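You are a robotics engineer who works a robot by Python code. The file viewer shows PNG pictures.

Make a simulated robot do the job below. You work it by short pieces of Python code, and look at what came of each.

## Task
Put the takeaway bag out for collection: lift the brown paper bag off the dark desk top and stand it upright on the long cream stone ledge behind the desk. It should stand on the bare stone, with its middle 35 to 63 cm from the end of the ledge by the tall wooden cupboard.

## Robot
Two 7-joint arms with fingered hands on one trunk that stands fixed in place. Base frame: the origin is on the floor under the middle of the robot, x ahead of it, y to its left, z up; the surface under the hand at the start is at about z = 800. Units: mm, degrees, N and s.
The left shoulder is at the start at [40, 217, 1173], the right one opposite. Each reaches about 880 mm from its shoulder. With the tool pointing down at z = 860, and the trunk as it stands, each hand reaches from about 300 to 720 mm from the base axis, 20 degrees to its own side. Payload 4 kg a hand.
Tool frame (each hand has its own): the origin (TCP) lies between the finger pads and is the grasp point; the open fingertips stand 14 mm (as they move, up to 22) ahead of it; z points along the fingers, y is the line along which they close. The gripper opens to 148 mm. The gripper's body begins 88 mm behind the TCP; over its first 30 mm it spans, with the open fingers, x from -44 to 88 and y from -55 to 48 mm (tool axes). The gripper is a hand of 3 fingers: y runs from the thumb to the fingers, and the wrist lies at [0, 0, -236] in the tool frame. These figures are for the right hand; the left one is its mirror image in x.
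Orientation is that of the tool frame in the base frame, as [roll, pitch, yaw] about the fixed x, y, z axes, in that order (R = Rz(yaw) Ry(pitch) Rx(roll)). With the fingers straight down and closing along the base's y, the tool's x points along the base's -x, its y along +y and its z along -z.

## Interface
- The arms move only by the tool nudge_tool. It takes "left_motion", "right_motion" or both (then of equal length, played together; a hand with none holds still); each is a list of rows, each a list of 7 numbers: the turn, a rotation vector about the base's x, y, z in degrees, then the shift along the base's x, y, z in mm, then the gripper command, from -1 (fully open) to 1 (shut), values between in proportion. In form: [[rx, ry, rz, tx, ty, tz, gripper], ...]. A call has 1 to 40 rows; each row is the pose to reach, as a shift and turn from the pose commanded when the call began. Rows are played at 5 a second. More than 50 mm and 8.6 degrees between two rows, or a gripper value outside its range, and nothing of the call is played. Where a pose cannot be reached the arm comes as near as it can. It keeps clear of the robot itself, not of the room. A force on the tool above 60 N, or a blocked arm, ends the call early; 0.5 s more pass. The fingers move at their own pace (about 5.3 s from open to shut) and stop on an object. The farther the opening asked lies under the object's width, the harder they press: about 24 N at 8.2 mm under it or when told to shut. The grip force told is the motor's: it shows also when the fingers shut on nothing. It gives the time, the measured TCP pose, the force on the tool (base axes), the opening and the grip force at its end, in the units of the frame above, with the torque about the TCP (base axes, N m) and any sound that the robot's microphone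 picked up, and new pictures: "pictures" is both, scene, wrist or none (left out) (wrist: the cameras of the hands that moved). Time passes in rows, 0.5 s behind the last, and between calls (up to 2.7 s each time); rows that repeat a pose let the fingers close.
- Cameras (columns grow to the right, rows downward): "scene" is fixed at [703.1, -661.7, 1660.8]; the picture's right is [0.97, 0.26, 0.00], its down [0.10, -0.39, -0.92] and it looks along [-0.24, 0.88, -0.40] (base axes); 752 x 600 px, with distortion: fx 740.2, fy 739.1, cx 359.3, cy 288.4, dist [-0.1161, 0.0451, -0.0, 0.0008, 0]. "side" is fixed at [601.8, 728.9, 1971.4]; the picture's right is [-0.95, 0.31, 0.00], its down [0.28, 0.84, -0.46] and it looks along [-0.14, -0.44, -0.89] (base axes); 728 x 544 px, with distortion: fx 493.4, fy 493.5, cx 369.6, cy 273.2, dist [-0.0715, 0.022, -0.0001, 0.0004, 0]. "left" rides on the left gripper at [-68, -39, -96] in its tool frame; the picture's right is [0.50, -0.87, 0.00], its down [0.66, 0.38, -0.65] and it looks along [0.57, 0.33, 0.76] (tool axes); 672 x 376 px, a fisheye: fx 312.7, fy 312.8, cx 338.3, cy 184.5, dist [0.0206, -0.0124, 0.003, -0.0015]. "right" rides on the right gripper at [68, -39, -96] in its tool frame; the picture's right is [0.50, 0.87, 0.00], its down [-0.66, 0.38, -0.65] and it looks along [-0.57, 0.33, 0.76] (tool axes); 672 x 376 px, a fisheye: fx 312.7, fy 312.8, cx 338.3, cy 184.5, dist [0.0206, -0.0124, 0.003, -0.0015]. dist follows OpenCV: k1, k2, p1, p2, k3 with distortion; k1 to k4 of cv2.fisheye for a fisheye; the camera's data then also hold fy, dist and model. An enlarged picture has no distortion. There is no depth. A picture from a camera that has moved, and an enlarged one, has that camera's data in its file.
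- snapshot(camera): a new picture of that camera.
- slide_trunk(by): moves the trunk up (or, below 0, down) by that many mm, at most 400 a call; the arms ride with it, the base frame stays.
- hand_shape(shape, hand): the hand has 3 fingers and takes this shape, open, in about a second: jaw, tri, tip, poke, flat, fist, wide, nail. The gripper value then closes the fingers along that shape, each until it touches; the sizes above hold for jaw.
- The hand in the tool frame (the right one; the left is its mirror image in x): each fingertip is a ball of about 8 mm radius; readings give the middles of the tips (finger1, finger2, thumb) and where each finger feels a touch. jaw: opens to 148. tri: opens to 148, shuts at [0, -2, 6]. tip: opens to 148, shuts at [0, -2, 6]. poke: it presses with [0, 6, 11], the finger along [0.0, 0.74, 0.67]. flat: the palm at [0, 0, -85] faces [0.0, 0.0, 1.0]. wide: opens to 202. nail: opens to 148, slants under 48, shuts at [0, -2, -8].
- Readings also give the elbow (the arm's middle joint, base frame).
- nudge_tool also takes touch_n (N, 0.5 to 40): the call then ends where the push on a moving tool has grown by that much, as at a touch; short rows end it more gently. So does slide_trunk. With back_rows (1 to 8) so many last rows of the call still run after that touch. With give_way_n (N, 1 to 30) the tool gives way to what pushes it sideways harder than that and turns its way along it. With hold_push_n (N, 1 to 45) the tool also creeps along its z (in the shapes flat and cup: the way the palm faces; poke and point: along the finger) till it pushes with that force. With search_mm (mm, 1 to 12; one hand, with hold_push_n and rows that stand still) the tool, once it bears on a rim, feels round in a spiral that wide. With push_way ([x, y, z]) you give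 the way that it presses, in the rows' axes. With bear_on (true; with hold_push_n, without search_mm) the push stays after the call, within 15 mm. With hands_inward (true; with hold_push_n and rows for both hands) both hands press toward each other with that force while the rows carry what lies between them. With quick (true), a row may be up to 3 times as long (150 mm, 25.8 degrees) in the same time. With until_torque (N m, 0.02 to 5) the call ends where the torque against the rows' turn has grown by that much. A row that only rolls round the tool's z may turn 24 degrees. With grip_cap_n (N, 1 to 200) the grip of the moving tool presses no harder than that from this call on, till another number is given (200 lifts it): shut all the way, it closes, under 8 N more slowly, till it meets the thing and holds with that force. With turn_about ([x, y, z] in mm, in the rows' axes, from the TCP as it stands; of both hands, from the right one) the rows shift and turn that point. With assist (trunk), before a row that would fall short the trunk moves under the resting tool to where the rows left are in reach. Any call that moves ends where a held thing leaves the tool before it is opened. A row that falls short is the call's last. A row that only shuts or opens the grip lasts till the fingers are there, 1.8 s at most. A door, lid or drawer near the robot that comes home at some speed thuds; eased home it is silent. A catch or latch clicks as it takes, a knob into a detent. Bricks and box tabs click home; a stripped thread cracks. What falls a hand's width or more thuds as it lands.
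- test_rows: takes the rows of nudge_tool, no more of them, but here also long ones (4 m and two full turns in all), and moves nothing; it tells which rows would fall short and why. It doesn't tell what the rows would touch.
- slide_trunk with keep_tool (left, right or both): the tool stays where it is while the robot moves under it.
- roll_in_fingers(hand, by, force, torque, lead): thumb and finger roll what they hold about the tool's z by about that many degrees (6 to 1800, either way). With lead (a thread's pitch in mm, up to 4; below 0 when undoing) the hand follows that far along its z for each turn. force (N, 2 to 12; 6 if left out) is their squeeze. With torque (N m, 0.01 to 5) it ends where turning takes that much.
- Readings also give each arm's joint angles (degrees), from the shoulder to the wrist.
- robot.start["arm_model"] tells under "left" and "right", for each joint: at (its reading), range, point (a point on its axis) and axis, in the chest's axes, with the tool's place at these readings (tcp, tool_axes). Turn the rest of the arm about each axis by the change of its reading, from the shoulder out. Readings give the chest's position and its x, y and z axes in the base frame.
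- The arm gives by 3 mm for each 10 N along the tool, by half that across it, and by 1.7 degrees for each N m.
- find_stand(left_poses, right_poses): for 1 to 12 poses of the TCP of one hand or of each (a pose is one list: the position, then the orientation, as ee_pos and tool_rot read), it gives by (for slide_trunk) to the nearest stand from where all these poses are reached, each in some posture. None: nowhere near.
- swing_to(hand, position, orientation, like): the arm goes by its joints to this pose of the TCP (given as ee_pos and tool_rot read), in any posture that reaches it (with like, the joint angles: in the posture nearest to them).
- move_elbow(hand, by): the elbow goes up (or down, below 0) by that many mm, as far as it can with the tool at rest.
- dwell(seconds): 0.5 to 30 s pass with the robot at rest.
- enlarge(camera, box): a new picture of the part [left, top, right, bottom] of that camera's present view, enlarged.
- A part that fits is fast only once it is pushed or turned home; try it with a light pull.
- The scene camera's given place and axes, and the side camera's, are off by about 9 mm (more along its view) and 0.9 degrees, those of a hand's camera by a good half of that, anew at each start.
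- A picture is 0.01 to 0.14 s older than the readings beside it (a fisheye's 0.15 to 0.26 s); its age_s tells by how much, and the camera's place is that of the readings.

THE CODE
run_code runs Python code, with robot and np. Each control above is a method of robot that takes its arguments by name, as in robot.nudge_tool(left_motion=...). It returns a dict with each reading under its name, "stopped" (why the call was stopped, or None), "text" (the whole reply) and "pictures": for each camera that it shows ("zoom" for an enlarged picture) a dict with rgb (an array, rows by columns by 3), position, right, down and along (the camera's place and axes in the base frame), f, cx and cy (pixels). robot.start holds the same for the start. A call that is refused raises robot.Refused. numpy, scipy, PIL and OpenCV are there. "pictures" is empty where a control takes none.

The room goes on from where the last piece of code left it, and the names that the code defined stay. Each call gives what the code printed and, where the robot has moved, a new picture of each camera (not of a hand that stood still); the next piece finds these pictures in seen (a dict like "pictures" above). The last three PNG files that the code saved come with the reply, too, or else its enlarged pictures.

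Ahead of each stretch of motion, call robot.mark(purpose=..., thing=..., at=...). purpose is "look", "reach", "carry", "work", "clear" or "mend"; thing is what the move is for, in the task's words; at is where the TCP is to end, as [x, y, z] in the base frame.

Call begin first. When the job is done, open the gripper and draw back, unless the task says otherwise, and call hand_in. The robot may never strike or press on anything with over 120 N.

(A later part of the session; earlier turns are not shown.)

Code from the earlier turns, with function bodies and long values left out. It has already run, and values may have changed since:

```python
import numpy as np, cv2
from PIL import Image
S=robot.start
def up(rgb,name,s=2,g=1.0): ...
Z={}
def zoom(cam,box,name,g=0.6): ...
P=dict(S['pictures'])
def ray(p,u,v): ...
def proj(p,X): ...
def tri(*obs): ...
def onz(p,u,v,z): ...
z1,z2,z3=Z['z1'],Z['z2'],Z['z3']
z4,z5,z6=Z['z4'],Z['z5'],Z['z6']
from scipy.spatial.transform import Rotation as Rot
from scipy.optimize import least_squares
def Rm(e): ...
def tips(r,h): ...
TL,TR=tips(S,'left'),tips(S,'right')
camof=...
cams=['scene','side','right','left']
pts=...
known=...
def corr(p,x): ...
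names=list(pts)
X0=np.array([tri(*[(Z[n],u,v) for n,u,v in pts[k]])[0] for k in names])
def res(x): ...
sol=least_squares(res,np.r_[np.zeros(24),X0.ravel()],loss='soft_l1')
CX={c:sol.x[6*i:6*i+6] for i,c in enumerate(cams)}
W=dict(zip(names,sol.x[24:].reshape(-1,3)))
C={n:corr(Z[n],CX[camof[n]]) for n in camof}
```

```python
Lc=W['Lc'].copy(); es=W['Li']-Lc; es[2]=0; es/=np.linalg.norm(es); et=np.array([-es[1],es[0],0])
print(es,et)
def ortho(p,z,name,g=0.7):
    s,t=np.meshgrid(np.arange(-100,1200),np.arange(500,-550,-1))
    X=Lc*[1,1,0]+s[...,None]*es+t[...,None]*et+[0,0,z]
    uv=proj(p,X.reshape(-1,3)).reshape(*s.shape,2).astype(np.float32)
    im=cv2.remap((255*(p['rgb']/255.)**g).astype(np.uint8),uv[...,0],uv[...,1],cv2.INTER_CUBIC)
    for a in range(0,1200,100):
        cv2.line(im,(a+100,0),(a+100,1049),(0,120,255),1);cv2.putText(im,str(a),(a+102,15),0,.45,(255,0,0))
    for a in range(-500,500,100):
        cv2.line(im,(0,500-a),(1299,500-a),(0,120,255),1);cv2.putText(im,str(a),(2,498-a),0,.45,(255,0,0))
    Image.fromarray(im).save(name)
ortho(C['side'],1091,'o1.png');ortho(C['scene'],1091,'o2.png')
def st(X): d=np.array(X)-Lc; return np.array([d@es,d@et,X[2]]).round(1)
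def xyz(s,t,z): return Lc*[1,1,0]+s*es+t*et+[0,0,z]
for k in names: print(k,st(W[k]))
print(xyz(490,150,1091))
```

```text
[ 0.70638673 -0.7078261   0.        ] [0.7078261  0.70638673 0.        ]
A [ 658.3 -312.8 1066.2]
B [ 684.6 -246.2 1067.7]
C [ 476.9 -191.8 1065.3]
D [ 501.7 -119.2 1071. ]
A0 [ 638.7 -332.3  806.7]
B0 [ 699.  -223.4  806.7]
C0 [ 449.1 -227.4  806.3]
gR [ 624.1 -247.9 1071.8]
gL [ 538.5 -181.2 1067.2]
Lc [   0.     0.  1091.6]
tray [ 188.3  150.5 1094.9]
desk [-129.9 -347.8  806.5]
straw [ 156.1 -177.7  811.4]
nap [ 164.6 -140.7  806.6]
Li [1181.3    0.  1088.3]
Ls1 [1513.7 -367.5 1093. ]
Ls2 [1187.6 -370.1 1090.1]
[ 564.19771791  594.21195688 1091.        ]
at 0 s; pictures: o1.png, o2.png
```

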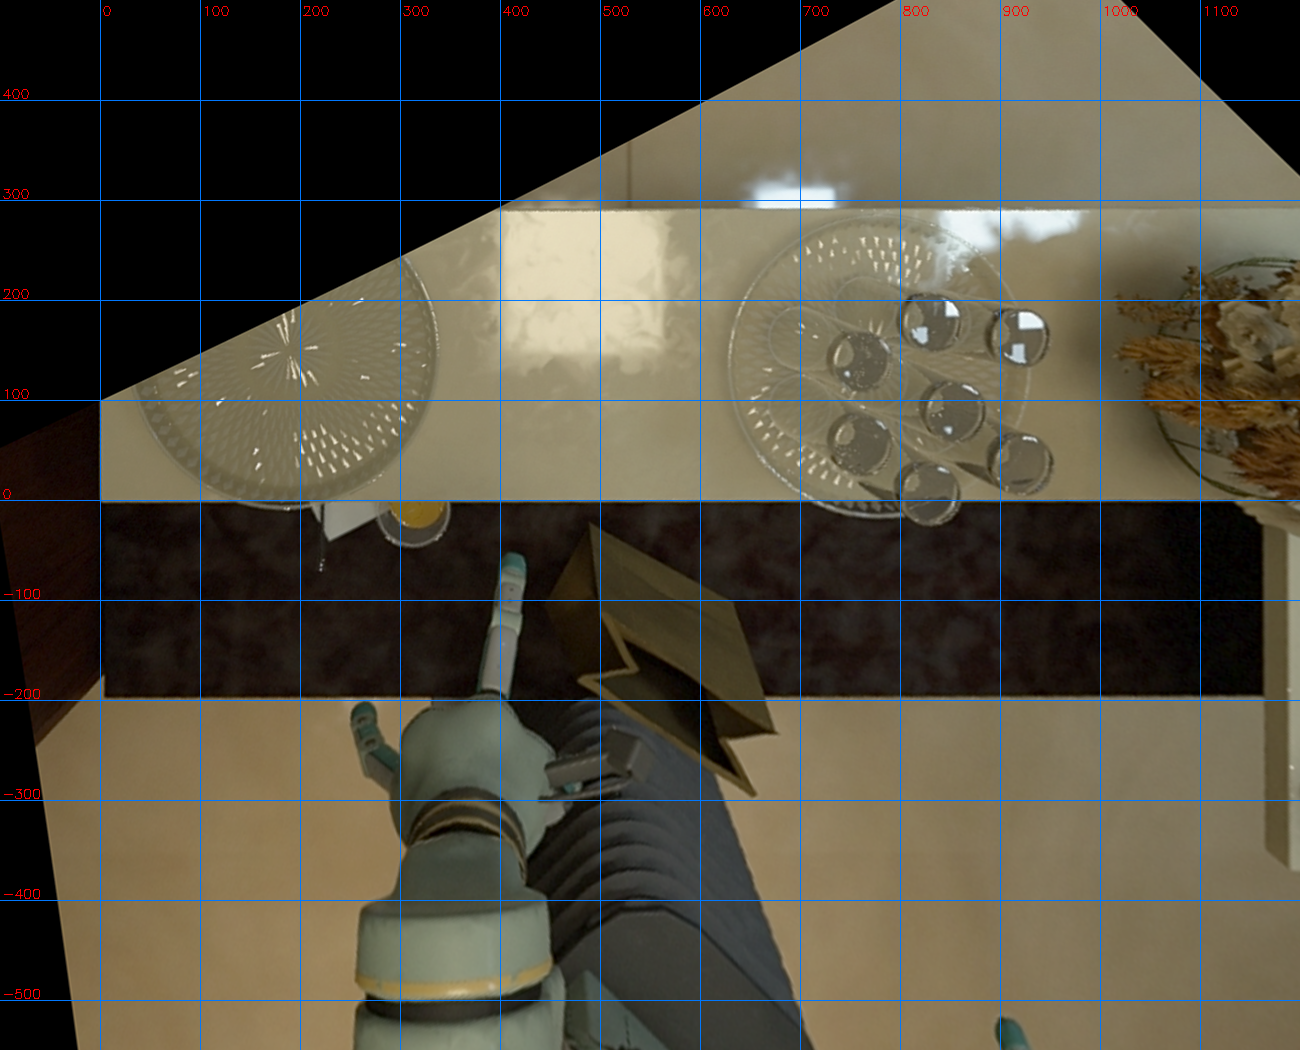

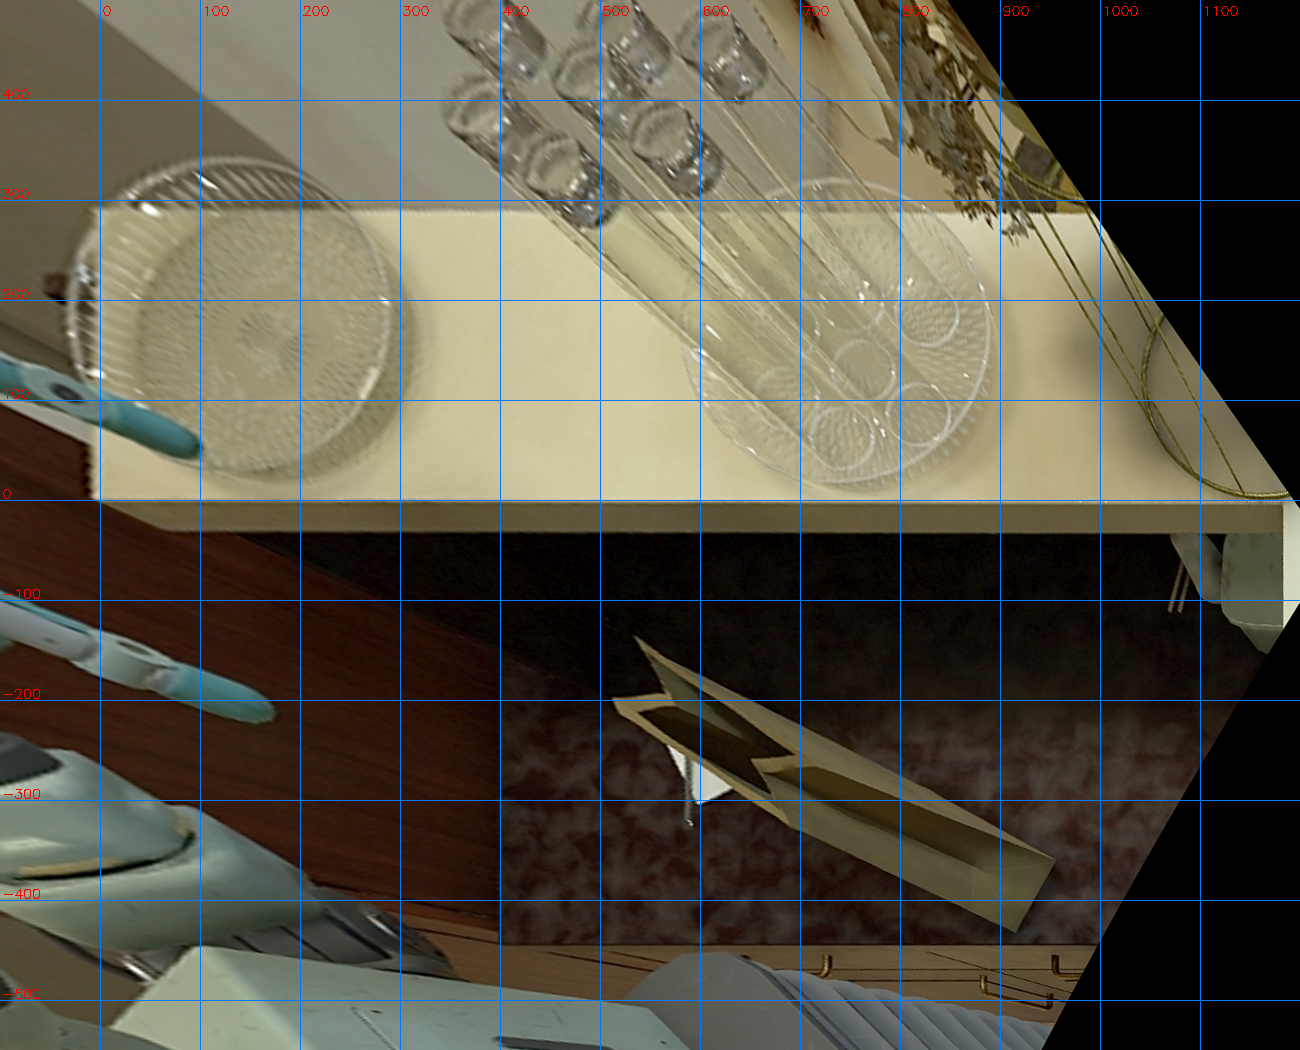

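```python
a=np.radians(11.3); n=np.array([np.cos(a),np.sin(a),0]); l=np.array([-n[1],n[0],0])
ctop=np.mean([W[k] for k in 'ABCD'],0); print(ctop)
def orthob(p,z):
    u,v=np.meshgrid(np.arange(-140,140,1/3),np.arange(-60,60,1/3))
    X=ctop*[1,1,0]+u[...,None]*l+v[...,None]*n+[0,0,z]
    uv=proj(p,X.reshape(-1,3)).reshape(*u.shape,2).astype(np.float32)
    im=cv2.remap((255*(p['rgb']/255.)**.6).astype(np.uint8),uv[...,0],uv[...,1],cv2.INTER_CUBIC)
    for q in range(-120,140,20): cv2.line(im,((q+140)*3,0),((q+140)*3,359),(0,120,255),1);cv2.putText(im,str(q),((q+140)*3+2,12),0,.4,(255,255,255))
    for q in range(-40,60,20): cv2.line(im,(0,(q+60)*3),(839,(q+60)*3),(0,120,255),1);cv2.putText(im,str(q),(2,(q+60)*3-2),0,.4,(255,255,255))
    return im
Image.fromarray(np.vstack([orthob(C[k],1068) for k in ['z2','z3','z1']])).save('rim.png')
def toolR(yaw_long,tilt,flip=False):
    b=np.radians(yaw_long);L=np.array([np.cos(b),np.sin(b),0]);t=np.radians(tilt)
    z=L*np.sin(t)+np.array([0,0,-1])*np.cos(t);y=np.array([L[1],-L[0],0])*(-1 if flip else 1)
    return np.stack([np.cross(y,z),y,z],1)
def eul(R): return Rot.from_matrix(R).as_euler('xyz',degrees=True)
def row(p,R,g,p0,R0): return [*np.degrees(Rot.from_matrix(R@R0.T).as_rotvec()).tolist(),*(np.array(p)-p0).tolist(),float(g)]
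p0=np.array(S['left_ee_pos']);R0=Rm(S['left_tool_rot'])
for flip in [False,True]:
  for tilt in [15,20]:
    Rg=toolR(101.3,tilt,flip);Rp=toolR(40.3,tilt,flip)
    pg=ctop+Rg[:,1]*16+[0,0,-28];pp=xyz(480,140,1091+234)+Rp[:,1]*16
    print(flip,tilt,robot.find_stand(left_poses=[[*pp,*eul(Rp)],[*(pp+[0,0,35]),*eul(Rp)]])['text'])
    rows=[row(pg+[0,0,70],Rg,-1,p0,R0),row(pg,Rg,-1,p0,R0),row(pg+[0,0,30],Rg,-1,p0,R0),row(pg+[-20,60,160],toolR(90,tilt,flip),-1,p0,R0),row(pp+[0,0,35-160],Rp,-1,p0,R0),row(pp+[0,0,-160],Rp,-1,p0,R0),row(pp+[0,0,-160]-Rp[:,2]*90,Rp,-1,p0,R0)]
    print(robot.test_rows(left_motion=rows)['text'])
```

```text
[ 367.89798076  270.62425704 1067.54869568]
False 15 by: None
left hand would fall short: row 1, 2, 3, 4 (row 1: the arm would meet the robot's body; short by 82.0 mm and 18.0 degrees; another posture of the arm reaches the last pose; with assist the robot looks for a place from which the rows are in reach)
left fingertips at the last pose, as now bent (base frame): [[517.0, 491.0, 1229.0], [622.0, 580.0, 1266.0], [490.0, 629.0, 1248.0]]
False 20 by: None
left hand would fall short: row 1, 2, 3, 4 (row 1: the arm would meet the robot's body; short by 99.0 mm and 21.0 degrees; another posture of the arm reaches the last pose; with assist the robot looks for a place from which the rows are in reach)
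left fingertips at the last pose, as now bent (base frame): [[514.0, 488.0, 1221.0], [615.0, 574.0, 1270.0], [485.0, 625.0, 1245.0]]
True 15 by: None
left hand would fall short: row 1, 2, 3, 4, 5, 6, 7 (row 1: joint 2, 6 at its end (1 is at the shoulder); short by 110.0 mm and 30.0 degrees; another posture of the arm reaches the last pose; with assist the robot looks for a place from which the rows are in reach)
left fingertips at the last pose, as now bent (base frame): [[548.0, 667.0, 1266.0], [444.0, 578.0, 1229.0], [576.0, 528.0, 1248.0]]
True 20 by: None
left hand would fall short: row 1, 2, 3, 4, 5, 6 (row 1: joint 2, 6 at its end (1 is at the shoulder); short by 111.0 mm and 31.0 degrees; another posture of the arm reaches the last pose; with assist the robot looks for a place from which the rows are in reach)
left fingertips at the last pose, as now bent (base frame): [[542.0, 661.0, 1270.0], [440.0, 575.0, 1221.0], [570.0, 524.0, 1245.0]]
at 0 s; pictures: scene, side, rim.png
```

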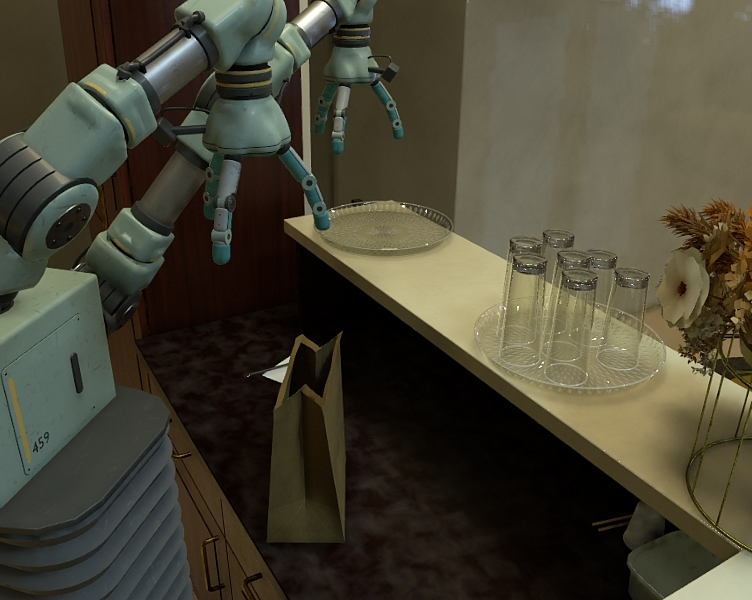

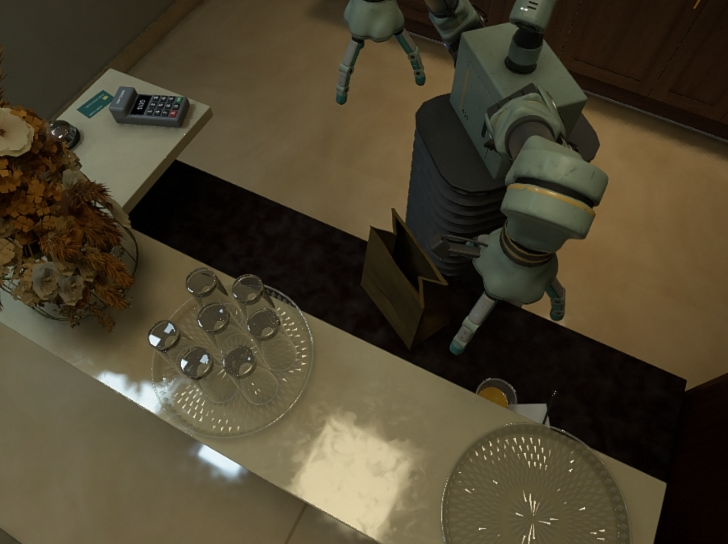

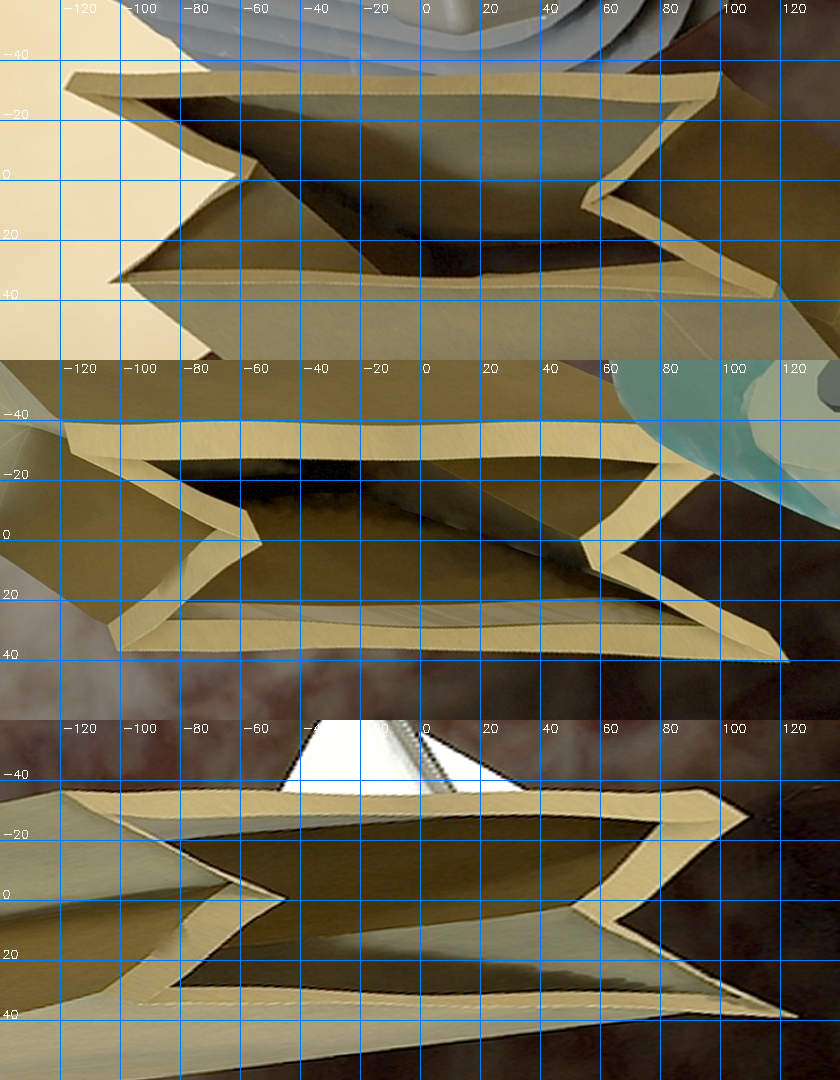

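```python
AM=S['arm_model']['left']
def fk(q,chest=None,M=AM):
    chest=np.array(S['chest position']) if chest is None else chest
    R=np.eye(3);t=np.zeros(3);js=[]
    for i in range(7):
        pt=np.array(M['point'][i]);ax=np.array(M['axis'][i]);ax=ax/np.linalg.norm(ax)
        js.append(R@pt+t)
        Ri=Rot.from_rotvec(ax*np.radians(q[i]-M['at'][i])).as_matrix()
        t=t+R@(pt-Ri@pt);R=R@Ri
    A=np.array(S['chest axes']).T
    return chest+A@(R@np.array(M['tcp'])+t),A@R@np.array(M['tool_axes']).T,chest+np.array(js)@A.T
q0=np.array(AM['at']);print(fk(q0))
lo,hi=np.array(AM['range']).T
def ik(p,R,qs,chest=None,w=0.01):
    def f(q):
        a,b,_=fk(q,chest);return np.r_[a-p,np.degrees(Rot.from_matrix(b@R.T).as_rotvec())*4,(q-qs)*w]
    s=least_squares(f,np.clip(qs,lo+.1,hi-.1),bounds=(lo,hi));return s.x,np.linalg.norm(s.fun[:6])
for dz in [0,160]:
  for tilt in [0,10,20]:
    Rg=toolR(101.3,tilt);pg=ctop+Rg[:,1]*16+[0,0,-28-dz]
    print(dz,tilt,robot.test_rows(left_motion=[row(pg+[0,0,70],Rg,-1,p0,R0),row(pg,Rg,-1,p0,R0)])['text'].split('\n')[0])
    q,e=ik(pg,Rg,q0);print('   ',q.round(),round(e,1),fk(q)[2][[3,5]].round().tolist())
for tilt in [10,15,20,25,30,40]:
    Rp=toolR(40.3,tilt);pp=xyz(480,140,1091+234)+Rp[:,1]*16
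    q,e=ik(pp+[0,0,35-160],Rp,q0);print(tilt,q.round(),round(e,1),robot.find_stand(left_poses=[[*pp,*eul(Rp)]])['text'],robot.test_rows(left_motion=[row(pp+[0,0,35-160],Rp,-1,p0,R0),row(pp+[0,0,-160],Rp,-1,p0,R0)])['text'].split('\n')[0])
```

```text
(array([ 357.25858,  528.23622, 1378.29322]), array([[-1.00002898e+00, -8.11300000e-05,  4.09796000e-03],
       [-1.14820000e-04,  1.00000981e+00,  3.20312000e-03],
       [-4.10057000e-03,  3.19889000e-03, -1.00003855e+00]]), array([[  38.84676,  146.21656, 1173.59393],
       [  38.81946,  216.31694, 1173.66074],
       [  98.73809,  240.40931, 1262.09481],
       [ 237.04524,  325.74492, 1461.72438],
       [ 283.15824,  377.98336, 1524.65556],
       [ 356.23078,  527.4831 , 1613.90253],
       [ 356.52716,  527.6788 , 1558.90011]]))
0 0 left hand would fall short: row 1, 2 (row 1: the arm would meet the robot's body; short by 23.0 mm and 5.0 degrees; another posture of the arm reaches the last pose; with assist the robot looks for a place from which the rows are in reach)
    [145. -23. 144. 124.  36.  58. 115.] 0.0 [[255.0, 90.0, 1441.0], [384.0, 274.0, 1275.0]]
0 10 left hand would fall short: row 1, 2 (row 1: the arm would meet the robot's body; short by 65.0 mm and 14.0 degrees; another posture of the arm reaches the last pose; with assist the robot looks for a place from which the rows are in reach)
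    [145. -23. 147. 122.  28.  53. 126.] 20.3 [[254.0, 89.0, 1441.0], [396.0, 262.0, 1274.0]]
0 20 left hand would fall short: row 1, 2 (row 1: the arm would meet the robot's body; short by 99.0 mm and 21.0 degrees; another posture of the arm reaches the last pose; with assist the robot looks for a place from which the rows are in reach)
    [144. -23. 147. 118.  20.  53. 134.] 47.0 [[263.0, 89.0, 1434.0], [412.0, 260.0, 1271.0]]
160 0 left hand would fall short: row 1, 2 (row 1: the arm would meet the other arm; short by 69.0 mm and 11.0 degrees; another posture of the arm reaches the last pose; with assist the robot looks for a place from which the rows are in reach)
    [ 61. -23.  66. 116.  33. 164.  32.] 64.2 [[349.0, 99.0, 1019.0], [404.0, 357.0, 1110.0]]
160 10 left hand would fall short: row 1, 2 (row 1: the arm would meet the robot's body; short by 107.0 mm and 17.0 degrees; another posture of the arm reaches the last pose; with assist the robot looks for a place from which the rows are in reach)
    [121. -23. 147. 124.  70.  39. 102.] 21.1 [[347.0, 89.0, 1326.0], [395.0, 264.0, 1113.0]]
160 20 left hand would fall short: row 1, 2 (row 1: the arm would meet the robot's body; short by 150.0 mm and 24.0 degrees; another posture of the arm reaches the last pose; with assist the robot looks for a place from which the rows are in reach)
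    [119. -23. 147. 120.  59.  35. 115.] 47.9 [[350.0, 89.0, 1320.0], [411.0, 261.0, 1109.0]]
10 [121.  28. 126.  11.  -6. 121.  50.] 2.8 by: None left hand would fall short: row 1 (row 1: the arm is stretched; short by 12.0 mm and 5.0 degrees; another posture of the arm reaches the last pose; with assist the robot looks for a place from which the rows are in reach)
15 [133.  22. 142.  37. -13.  94.  62.] 0.0 by: None every row is in reach
20 [139.  21. 147.  50. -15.  78.  70.] 0.0 by: None every row is in reach
25 [143.  19. 147.  60. -12.  65.  75.] 0.0 by: 100.0 every row is in reach
30 [146.  17. 147.  68. -10.  53.  79.] 0.0 by: 100.0 every row is in reach
40 [151.  15. 147.  82.  -6.  30.  88.] 0.0 by: 100.0 every row is in reach
at 0 s; pictures: scene, side
```

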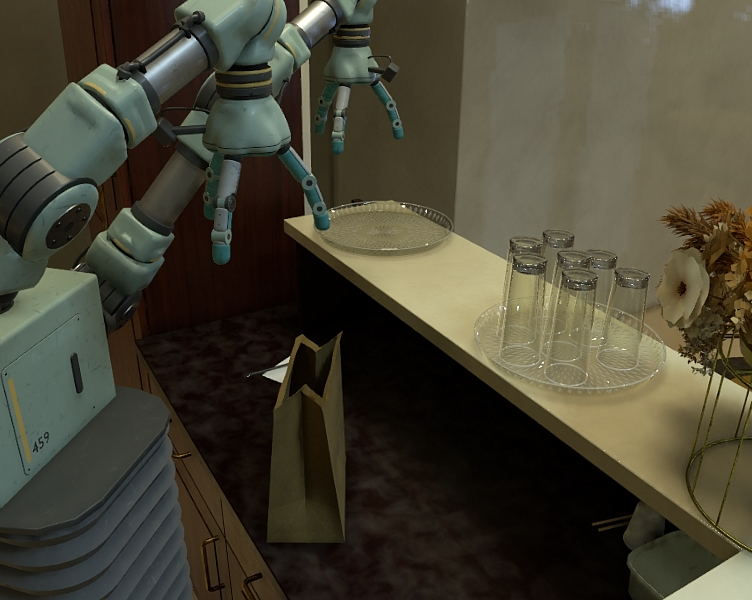

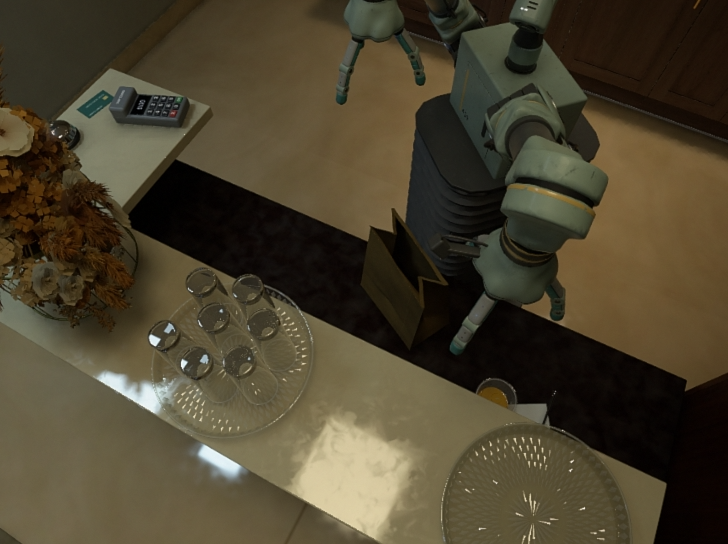

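```python
def T(rows): return robot.test_rows(left_motion=rows)['text'].split('\n')[0][:200]
for tilt in [15,20,25]:
  for yl in [40.3,20,0]:
    Rg=toolR(-78.7,tilt,True);Rp=toolR(yl,tilt,True)
    pg=ctop+Rg[:,1]*16+[0,0,-28];pp=xyz(480,140,1091+234)+Rp[:,1]*16
    rows=[row(pg+[0,0,70],Rg,-1,p0,R0),row(pg,Rg,-1,p0,R0),row(pg+[0,0,30],Rg,-1,p0,R0),row(pg+[-10,20,160],Rg,-1,p0,R0),row(pp+[0,0,35-160],Rp,-1,p0,R0),row(pp+[0,0,-160],Rp,-1,p0,R0),row(pp+[0,0,-160]-Rp[:,2]*90,Rp,-1,p0,R0)]
    print(tilt,yl,T(rows))
rng=np.random.default_rng(0)
for flip in [False,True]:
  Rg=toolR(101.3,18,flip);pg=ctop+Rg[:,1]*16+[0,0,-28]
  out=[]
  for i in range(40):
    q,e=ik(pg,Rg,rng.uniform(lo,hi))
    if e<1: out.append((q.round().tolist(),fk(q)[2][3].round().tolist()))
  print(flip)
  for o in sorted(out,key=lambda o:o[0][2]): print(o)
```

```text
15 40.3 left hand would fall short: row 5, 6, 7 (row 5: joint 6, 7 at its end (1 is at the shoulder); short by 15.0 mm and 5.0 degrees; another posture of the arm reaches the last pose; with assist the robot 
15 20 left hand would fall short: row 5 (row 5: joint 7 at its end (1 is at the shoulder); short by 5.0 mm and 1.0 degrees; another posture of the arm reaches the last pose; with assist the robot looks for 
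15 0 left hand would fall short: row 5, 7 (row 5: joint 7 at its end (1 is at the shoulder); short by 8.0 mm and 2.0 degrees; the last pose is in reach with the trunk moved by 150.0 mm; with assist the rob
20 40.3 left hand would fall short: row 5, 6, 7 (row 5: joint 6, 7 at its end (1 is at the shoulder); short by 10.0 mm and 3.0 degrees; another posture of the arm reaches the last pose; with assist the robot 
20 20 every row is in reach
20 0 every row is in reach
25 40.3 left hand would fall short: row 5, 6 (row 5: joint 6, 7 at its end (1 is at the shoulder); short by 6.0 mm and 2.0 degrees; another posture of the arm reaches the last pose; with assist the robot look
25 20 every row is in reach
25 0 every row is in reach
False
([118.0, 45.0, -109.0, 122.0, -117.0, 123.0, -139.0], [287.0, 457.0, 1296.0])
([113.0, 46.0, -102.0, 122.0, 152.0, -130.0, 132.0], [292.0, 461.0, 1276.0])
([108.0, 47.0, -95.0, 122.0, -129.0, 138.0, -147.0], [297.0, 463.0, 1255.0])
([102.0, 47.0, -87.0, 122.0, 164.0, -150.0, 149.0], [304.0, 463.0, 1230.0])
([-39.0, 147.0, 38.0, 122.0, -91.0, 88.0, -131.0], [258.0, 400.0, 1403.0])
([-39.0, 147.0, 38.0, 122.0, -91.0, 88.0, -131.0], [258.0, 400.0, 1403.0])
([-39.0, 147.0, 38.0, 122.0, 140.0, -88.0, 100.0], [258.0, 400.0, 1403.0])
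([-39.0, 147.0, 38.0, 122.0, 140.0, -88.0, 100.0], [258.0, 400.0, 1403.0])
([-46.0, 142.0, 48.0, 122.0, 141.0, -99.0, 109.0], [267.0, 426.0, 1369.0])
([-51.0, 138.0, 56.0, 122.0, 143.0, -108.0, 115.0], [275.0, 441.0, 1342.0])
True
([146.0, 29.0, -147.0, 129.0, 140.0, -80.0, -81.0], [241.0, 382.0, 1430.0])
([146.0, 29.0, -147.0, 129.0, -86.0, 80.0, 54.0], [241.0, 382.0, 1430.0])
([146.0, 29.0, -147.0, 129.0, -86.0, 80.0, 54.0], [241.0, 382.0, 1430.0])
([144.0, 32.0, -144.0, 129.0, -89.0, 84.0, 54.0], [245.0, 394.0, 1419.0])
([120.0, 46.0, -109.0, 129.0, -114.0, 122.0, 47.0], [281.0, 460.0, 1301.0])
([118.0, 46.0, -106.0, 129.0, -116.0, 125.0, 46.0], [284.0, 461.0, 1293.0])
([116.0, 47.0, -103.0, 129.0, -118.0, 128.0, 45.0], [286.0, 463.0, 1284.0])
([104.0, 48.0, -88.0, 129.0, 164.0, -145.0, -29.0], [299.0, 466.0, 1239.0])
([-37.0, 147.0, 38.0, 129.0, -90.0, 86.0, 54.0], [247.0, 400.0, 1413.0])
([-37.0, 147.0, 38.0, 129.0, -90.0, 86.0, 54.0], [247.0, 400.0, 1413.0])
([-37.0, 147.0, 38.0, 129.0, 140.0, -86.0, -76.0], [247.0, 400.0, 1413.0])
([-37.0, 147.0, 38.0, 129.0, -90.0, 86.0, 54.0], [247.0, 400.0, 1413.0])
([-37.0, 147.0, 38.0, 129.0, 140.0, -86.0, -76.0], [247.0, 400.0, 1413.0])
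([-37.0, 147.0, 38.0, 129.0, -90.0, 86.0, 54.0], [247.0, 400.0, 1413.0])
at 0 s; pictures: scene, side
```

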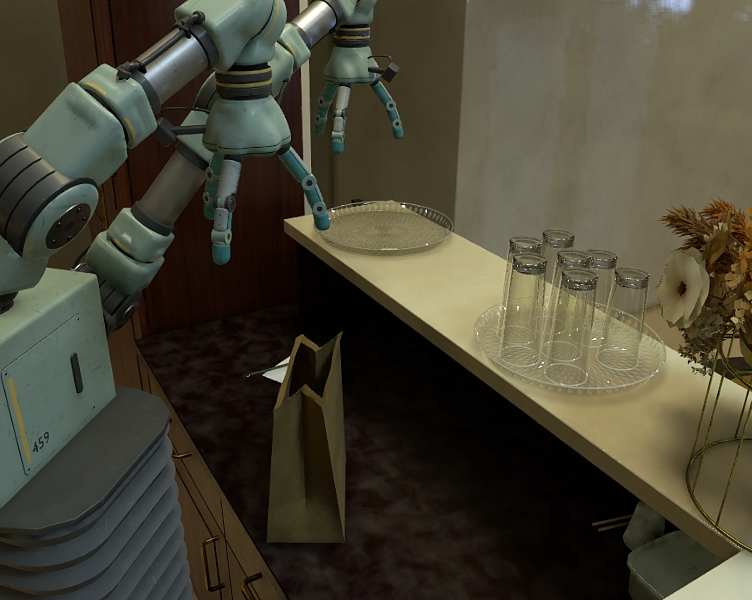

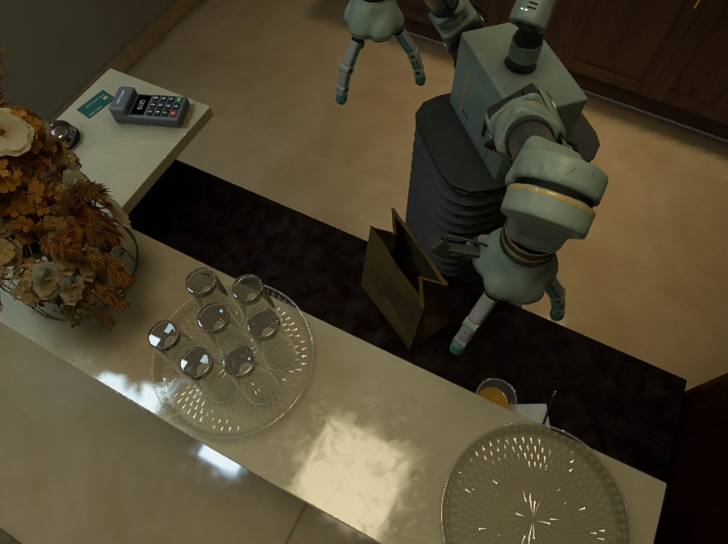

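```python
from scipy.spatial.transform import Slerp
def sm(u): u=np.clip(u,0,1); return u*u*(3-2*u)
TILT=20
Rg=toolR(-78.7,TILT,True)
pg=ctop+n*17+[0,0,-28]
ppre=ctop+n*22+l*25+[0,0,65]
def bez(P_,u):
    P_=[np.array(x,float) for x in P_]
    while len(P_)>1: P_=[(1-u)*a+u*b for a,b in zip(P_[:-1],P_[1:])]
    return P_[0]
cbot=(W['B0']+W['C0'])/2
corners=np.array([W['A0'],W['B0'],W['B0']+W['C0']-W['A0'],W['C0']])
def Rz(d): return Rot.from_euler('z',d,degrees=True).as_matrix()
def carry(pstart,Rstart,turn,pend,N=28):
    out=[];s0=st(pstart);s1=st(pend)
    for u in np.arange(1,N+1)/N:
        p=xyz(s0[0]+(s1[0]-s0[0])*sm(u/.7),s0[1]+(s1[1]-s0[1])*sm((u-.2)/.8),s0[2]+(s1[2]-s0[2])*sm(u/.45))
        out.append((p,Rz(turn*sm(u))@Rstart))
    return out
for turn in [95,100,105,110,115,119]:
    pp=xyz(478,145,1091)+Rz(turn)@(pg-cbot)
    path=carry(pg+[0,0,190],Rg,turn,pp+[0,0,32])
    Rp=path[-1][1]
    rows=[row(ppre,Rg,-1,p0,R0),row(pg,Rg,-1,p0,R0),row(pg+[0,0,30],Rg,-1,p0,R0)]+[row(p-[0,0,160],R,-1,p0,R0) for p,R in path]+[row(pp-[0,0,160],Rp,-1,p0,R0),row(pp-[0,0,160]-Rp[:,2]*100,Rp,-1,p0,R0)]
    print(turn,pp.round(),T(rows))
for p,R in path:
    c=np.array([st(p+R@Rg.T@(x-pg)) for x in corners]);print(c.min(0),c.max(0))
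```

```text
95 [ 545.  625. 1324.] every row is in reach
100 [ 543.  625. 1324.] every row is in reach
105 [ 541.  624. 1324.] every row is in reach
110 [ 539.  623. 1324.] every row is in reach
115 [ 537.  621. 1324.] left hand would fall short: row 30, 31, 32 (row 30: joint 6, 7 at its end (1 is at the shoulder); short by 5.0 mm and 1.0 degrees; another posture of the arm reaches the last pose; with assist the rob
119 [ 535.  620. 1324.] left hand would fall short: row 29, 30, 31, 32 (row 29: joint 6, 7 at its end (1 is at the shoulder); short by 3.0 mm and 1.0 degrees; another posture of the arm reaches the last pose; with assist the
[ 448.3 -331.9  998.5] [ 698.1 -119.2  998.9]
[ 445.9 -330.8 1004.7] [ 695.6 -121.  1005.2]
[ 442.3 -328.8 1014.3] [ 691.4 -124.1 1014.8]
[ 437.9 -325.9 1026.4] [ 685.6 -128.3 1026.9]
[ 433.  -321.8 1040.2] [ 678.4 -133.8 1040.7]
[ 428.2 -316.3 1055. ] [ 669.6 -140.3 1055.5]
[ 423.7 -306.  1070. ] [ 659.3 -144.6 1070.5]
[ 420.1 -290.7 1084.5] [ 647.5 -146.6 1085. ]
[ 417.5 -270.8 1097.7] [ 634.2 -146.1 1098.2]
[ 404.  -267.9 1108.8] [ 631.9 -122.3 1109.3]
[ 391.5 -261.9 1117.2] [ 628.9  -95.9 1117.7]
[ 380.6 -252.8 1122. ] [ 625.   -67.7 1122.4]
[ 371.6 -240.6 1122.8] [ 620.2  -38.3 1123.3]
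[ 364.7 -225.6 1122.8] [ 614.5   -8.2 1123.3]
[ 360.1 -207.9 1122.8] [ 608.1   21.9 1123.3]
[ 358.  -187.7 1122.8] [ 601.1   51.4 1123.3]
[ 358.4 -165.6 1122.8] [ 593.9   80.  1123.3]
[ 361.3 -141.9 1122.8] [ 586.9  107.2 1123.3]
[ 366.7 -117.2 1122.8] [ 580.4  132.7 1123.3]
[ 374.2  -92.1 1122.8] [ 574.8  156.3 1123.3]
[ 382.2  -67.4 1122.8] [ 569.1  177.6 1123.3]
[ 389.8  -43.7 1122.8] [ 563.   196.7 1123.3]
[ 397.   -21.8 1122.8] [ 557.1  213.2 1123.3]
[ 403.3   -2.4 1122.8] [ 551.6  227.1 1123.3]
[ 408.5   13.9 1122.8] [ 546.9  238.2 1123.3]
[ 412.5   26.2 1122.8] [ 543.3  246.5 1123.3]
[ 415.    34.  1122.8] [ 541.   251.6 1123.3]
[ 415.6   36.7 1122.8] [ 540.3  253.4 1123.3]
at 0 s; pictures: scene, side
```

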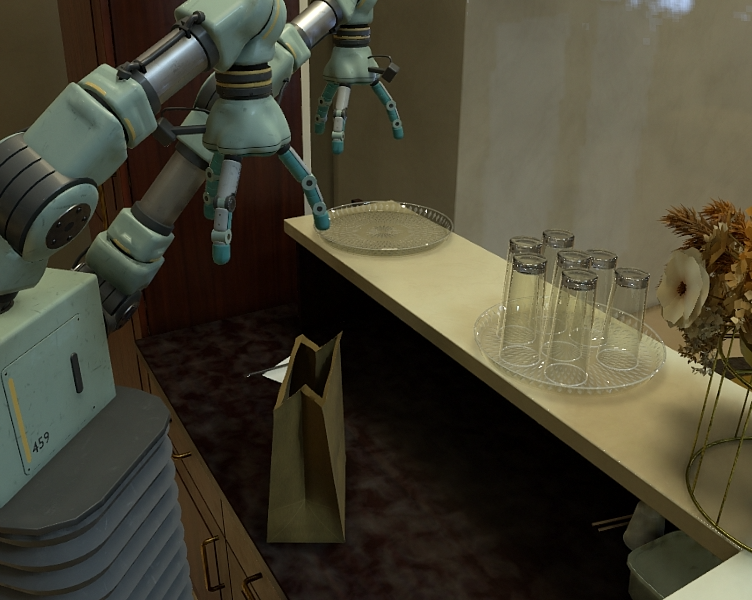

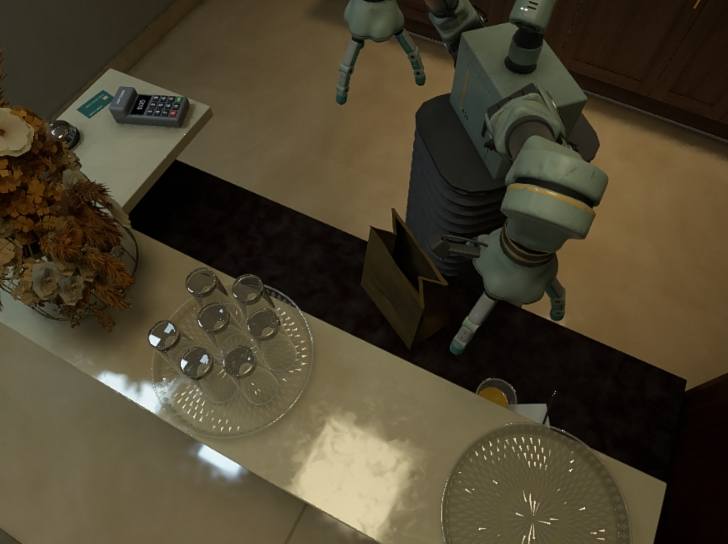

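```python
def show(r):
    for k in ['stopped','clock','left_ee_pos','left_tool_rot','left_force','left_torque','left_finger_gap','left_gripper_force','left_fingertips','left_joint angles','left_elbow','chest position','trunk travel left (down, up)']: print(k,r.get(k))
    print({k:v for k,v in r.items() if k not in S})
N=16
sl=Slerp([0,1],Rot.from_matrix([R0,Rg]))
rows=[row(bez([p0,ppre+l*45+[0,0,110],ppre],sm(u)),sl(sm(u)).as_matrix(),-1,p0,R0) for u in np.arange(1,N+1)/N]
t=T(rows);print(t)
if 'every row' in t:
    robot.mark(purpose='reach',thing='brown paper bag',at=pg.round().tolist())
    r=robot.nudge_tool(left_motion=rows);show(r)
    pc,Rc=ppre.copy(),Rg.copy()
    print(ppre,eul(Rg))
```

```text
every row is in reach
stopped None
clock 4.8
left_ee_pos [385.6, 299.7, 1133.8]
left_tool_rot [-180.0, 20.2, 101.5]
left_force [-0.3, 0.6, -0.2]
left_torque [0.02, 0.01, -0.01]
left_finger_gap 147.7
left_gripper_force 0.0
left_fingertips [[-71.4, 41.9, 5.8], [71.4, 40.9, 6.0], [-0.2, -81.7, 6.3]]
left_joint angles [151.0, -11.9, 131.0, 114.3, 21.4, 89.3, 97.6]
left_elbow [230.4, 162.0, 1480.1]
chest position [4.3, 2.3, 1171.2]
trunk travel left (down, up) [-344.0, 162.0]
{"left joints allow a turn about the tool's z of": [290.0, -30.0]}
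[ 384.57284965  299.45043868 1132.54869568] [180.   20.  101.3]
at 5 s; pictures: scene, left, side
```

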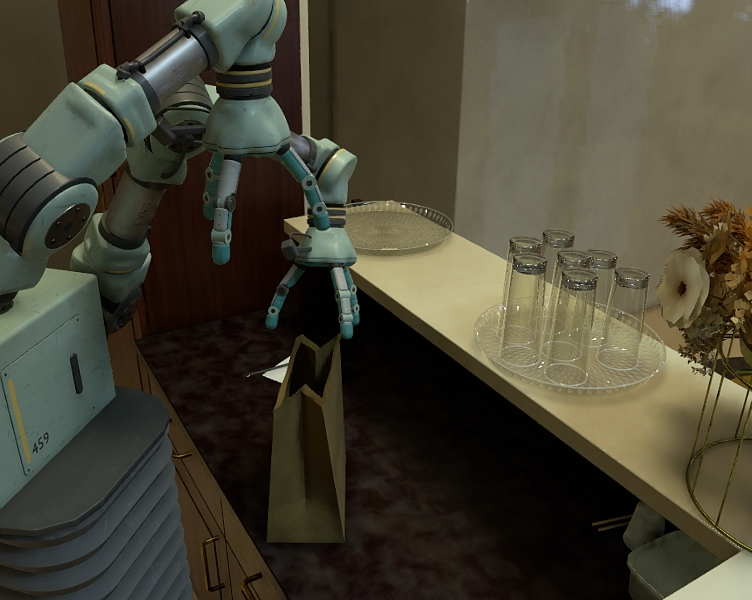

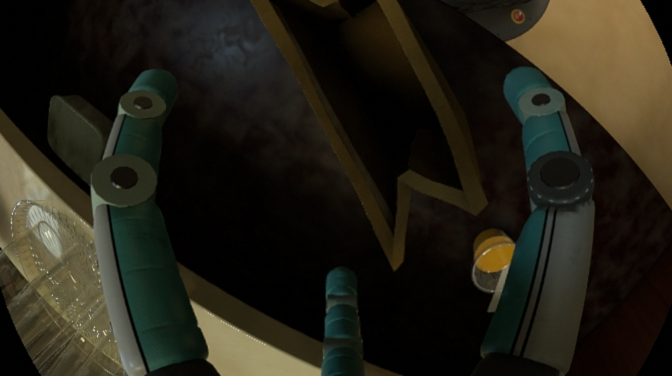

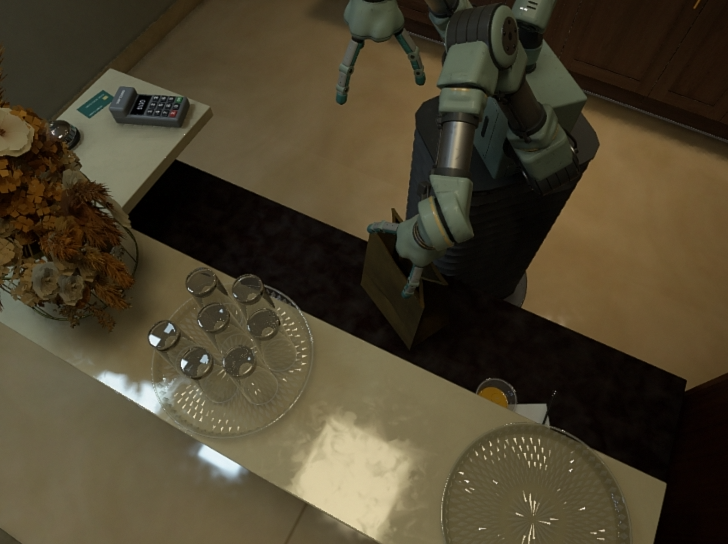

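```python
rpre=r
Pl=seen['left']
TLp=tips(r,'left')
def bl(X): d=np.array(X)-ctop; return np.array([d@l,d@n,X[2]]).round(1)
print([bl(x) for x in TLp])
p=zoom('scene',[235,260,395,420],'y1');y1=corr(p,CX['scene']);print(proj(y1,TLp).round())
p=zoom('side',[340,190,480,320],'y2');y2=corr(p,CX['side']);print(proj(y2,TLp).round())
# hand camera correction carried over in the tool frame
dR=Rm(r['left_tool_rot'])@R0.T
Plc=corr(Pl,np.r_[dR@CX['left'][:3],dR@CX['left'][3:]])
Image.fromarray(np.vstack([orthob(Pl,1068),orthob(Plc,1068)])).save('rim2.png')
```

```text
[array([ -43.8,   65.2, 1153. ]), array([  90.1,   63.7, 1103.5]), array([  22.4,  -58.6, 1128. ])]
y1 {'position': array([ 703.1, -661.7, 1660.8]), 'right': array([0.966 , 0.2585, 0.    ]), 'down': array([ 0.104 , -0.3884, -0.9156]), 'along': array([-0.2367,  0.8845, -0.4021]), 'f': 2749.3, 'cx': 542.0, 'cy': 105.9, 'age_s': 0.058, 'rgb': (599, 752, 3)}
[[503. 278.]
 [527. 231.]
 [221. 245.]]
y2 {'position': array([ 601.8,  728.9, 1971.4]), 'right': array([-0.9499,  0.3126,  0.    ]), 'down': array([ 0.2771,  0.8423, -0.4624]), 'along': array([-0.1445, -0.4392, -0.8867]), 'f': 2050.3, 'cx': 194.9, 'cy': 347.5, 'age_s': 0.055, 'rgb': (543, 728, 3)}
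[[198. 171.]
 [343. 439.]
 [490. 192.]]
at 5 s; pictures: y1.png, y2.png, rim2.png
```

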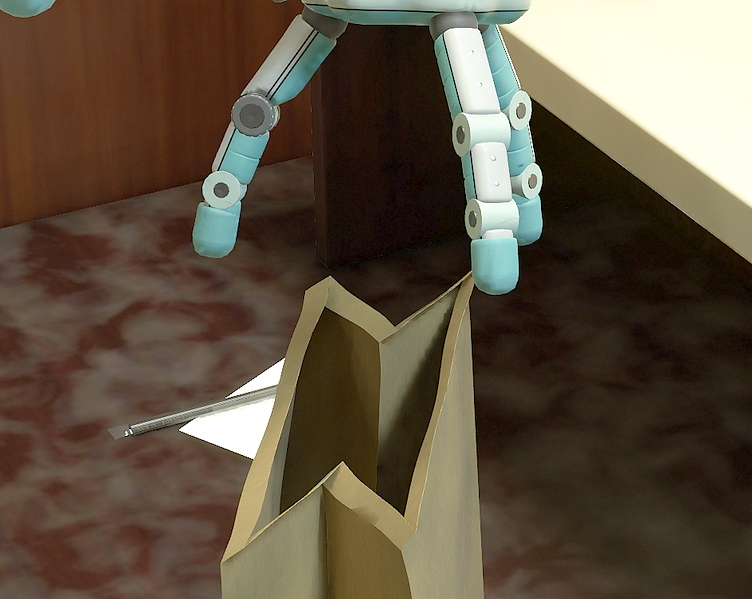

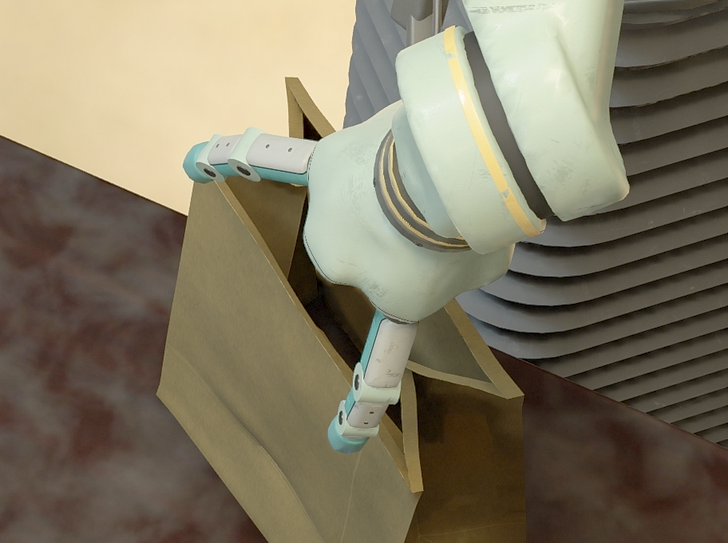

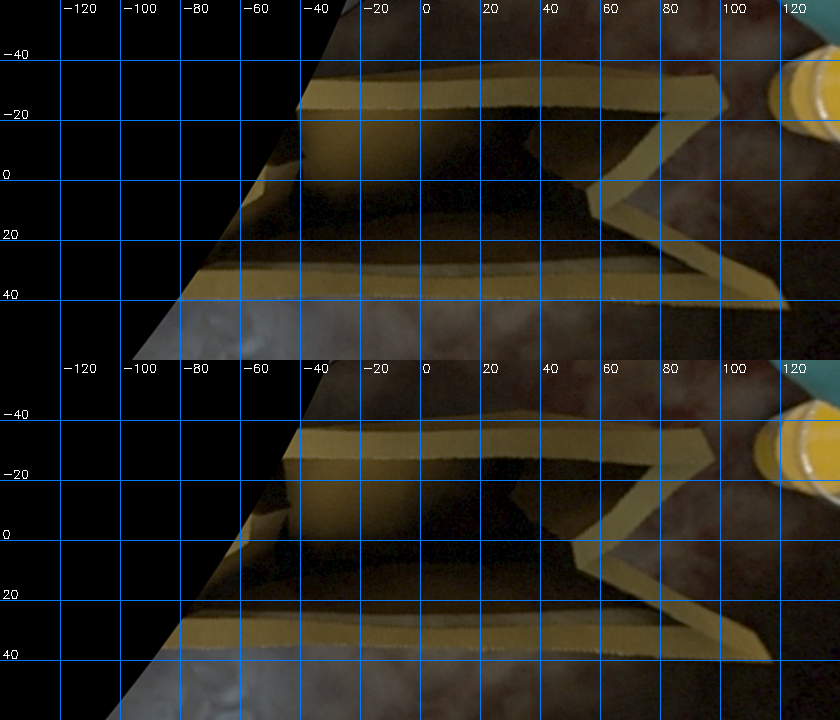

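```python
pg=ctop+n*15.5+l*4+[0,0,-30]
N=7
rows=[]
for u in np.arange(1,N+1)/N:
    p=bez([pc,pg+n*4],sm(u));rows.append(row(p,Rg,-1 if u<.8 else -1+0.12*(u-.8)/.2,pc,Rc))
for k,g in enumerate([-.8,-.73,-.66,-.59,-.53,-.47,-.42,-.38]):
    rows.append(row(pg+n*4*max(0,1-(k+1)/3),Rg,g,pc,Rc))
robot.mark(purpose='reach',thing='brown paper bag',at=pg.round().tolist())
r=robot.nudge_tool(left_motion=rows,grip_cap_n=14);show(r);print(r['text'])
pc=pg.copy()
print([bl(x) for x in tips(r,'left')])
zoom('scene',[225,290,405,470],'y3');
```

```text
stopped None
clock 8.3
left_ee_pos [381.8, 275.8, 1039.5]
left_tool_rot [-179.9, 20.2, 101.5]
left_force [0.6, 0.4, 0.6]
left_torque [0.01, 0.01, -0.02]
left_finger_gap 99.2
left_gripper_force 0.0
left_fingertips [[-49.7, 28.6, 6.7], [50.0, 28.7, 5.5], [-0.1, -58.9, 5.5]]
left_joint angles [141.5, -12.9, 135.2, 124.6, 40.4, 75.8, 89.9]
left_elbow [284.2, 157.7, 1441.3]
chest position [4.1, 1.7, 1173.4]
trunk travel left (down, up) [-344.0, 162.0]
{'left_mean force': [-0.14, -0.07, 0.12], 'right_mean force': [-0.08, 0.03, 0.09], "left joints allow a turn about the tool's z of": [270.0, 0.0]}
clock: 8.3
left_ee_pos: [381.8, 275.8, 1039.5]
left_tool_rot: [-179.9, 20.2, 101.5]
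left_force: [0.6, 0.4, 0.6]
left_mean force: [-0.14, -0.07, 0.12]
left_torque: [0.01, 0.01, -0.02]
left_finger_gap: 99.2
left_gripper_force: 0.0
left_shape: jaw
left_fingertips: [[-49.7, 28.6, 6.7], [50.0, 28.7, 5.5], [-0.1, -58.9, 5.5]]
left_joint angles: [141.5, -12.9, 135.2, 124.6, 40.4, 75.8, 89.9]
left_elbow: [284.2, 157.7, 1441.3]
right_ee_pos: [376.8, 66.6, 1376.4]
right_tool_rot: [-179.9, -0.1, 180.0]
right_force: [0.4, 0.2, 0.7]
right_mean force: [-0.08, 0.03, 0.09]
right_torque: [0.0, -0.01, 0.01]
right_finger_gap: 148.0
right_gripper_force: 0.1
right_shape: jaw
right_fingertips: [[70.8, 41.3, 5.8], [-71.1, 41.3, 6.6], [-0.2, -81.9, 6.1]]
right_joint angles: [145.6, -8.1, -97.1, 44.3, -108.7, 160.1, 81.3]
right_elbow: [246.9, -135.3, 1469.0]
left joints allow a turn about the tool's z of: [270.0, 0.0]
trunk travel left (down, up): [-344.0, 162.0]
chest position: [4.1, 1.7, 1173.4]
chest axes: [[1.0, 0.0, -0.0038], [0.0, 1.0, -0.001], [0.0038, 0.001, 1.0]]
[array([ -46.5,   43.4, 1050.3]), array([  47.5,   43.2, 1017. ]), array([ 2.0000e-01, -4.4300e+01,  1.0345e+03])]
y3 {'position': array([ 703.1, -661.7, 1660.8]), 'right': array([0.966 , 0.2585, 0.    ]), 'down': array([ 0.104 , -0.3884, -0.9156]), 'along': array([-0.2367,  0.8845, -0.4021]), 'f': 2431.7, 'cx': 523.4, 'cy': -5.3, 'age_s': 0.065, 'rgb': (599, 752, 3)}
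at 8 s; pictures: scene, left, side, y3.png
```

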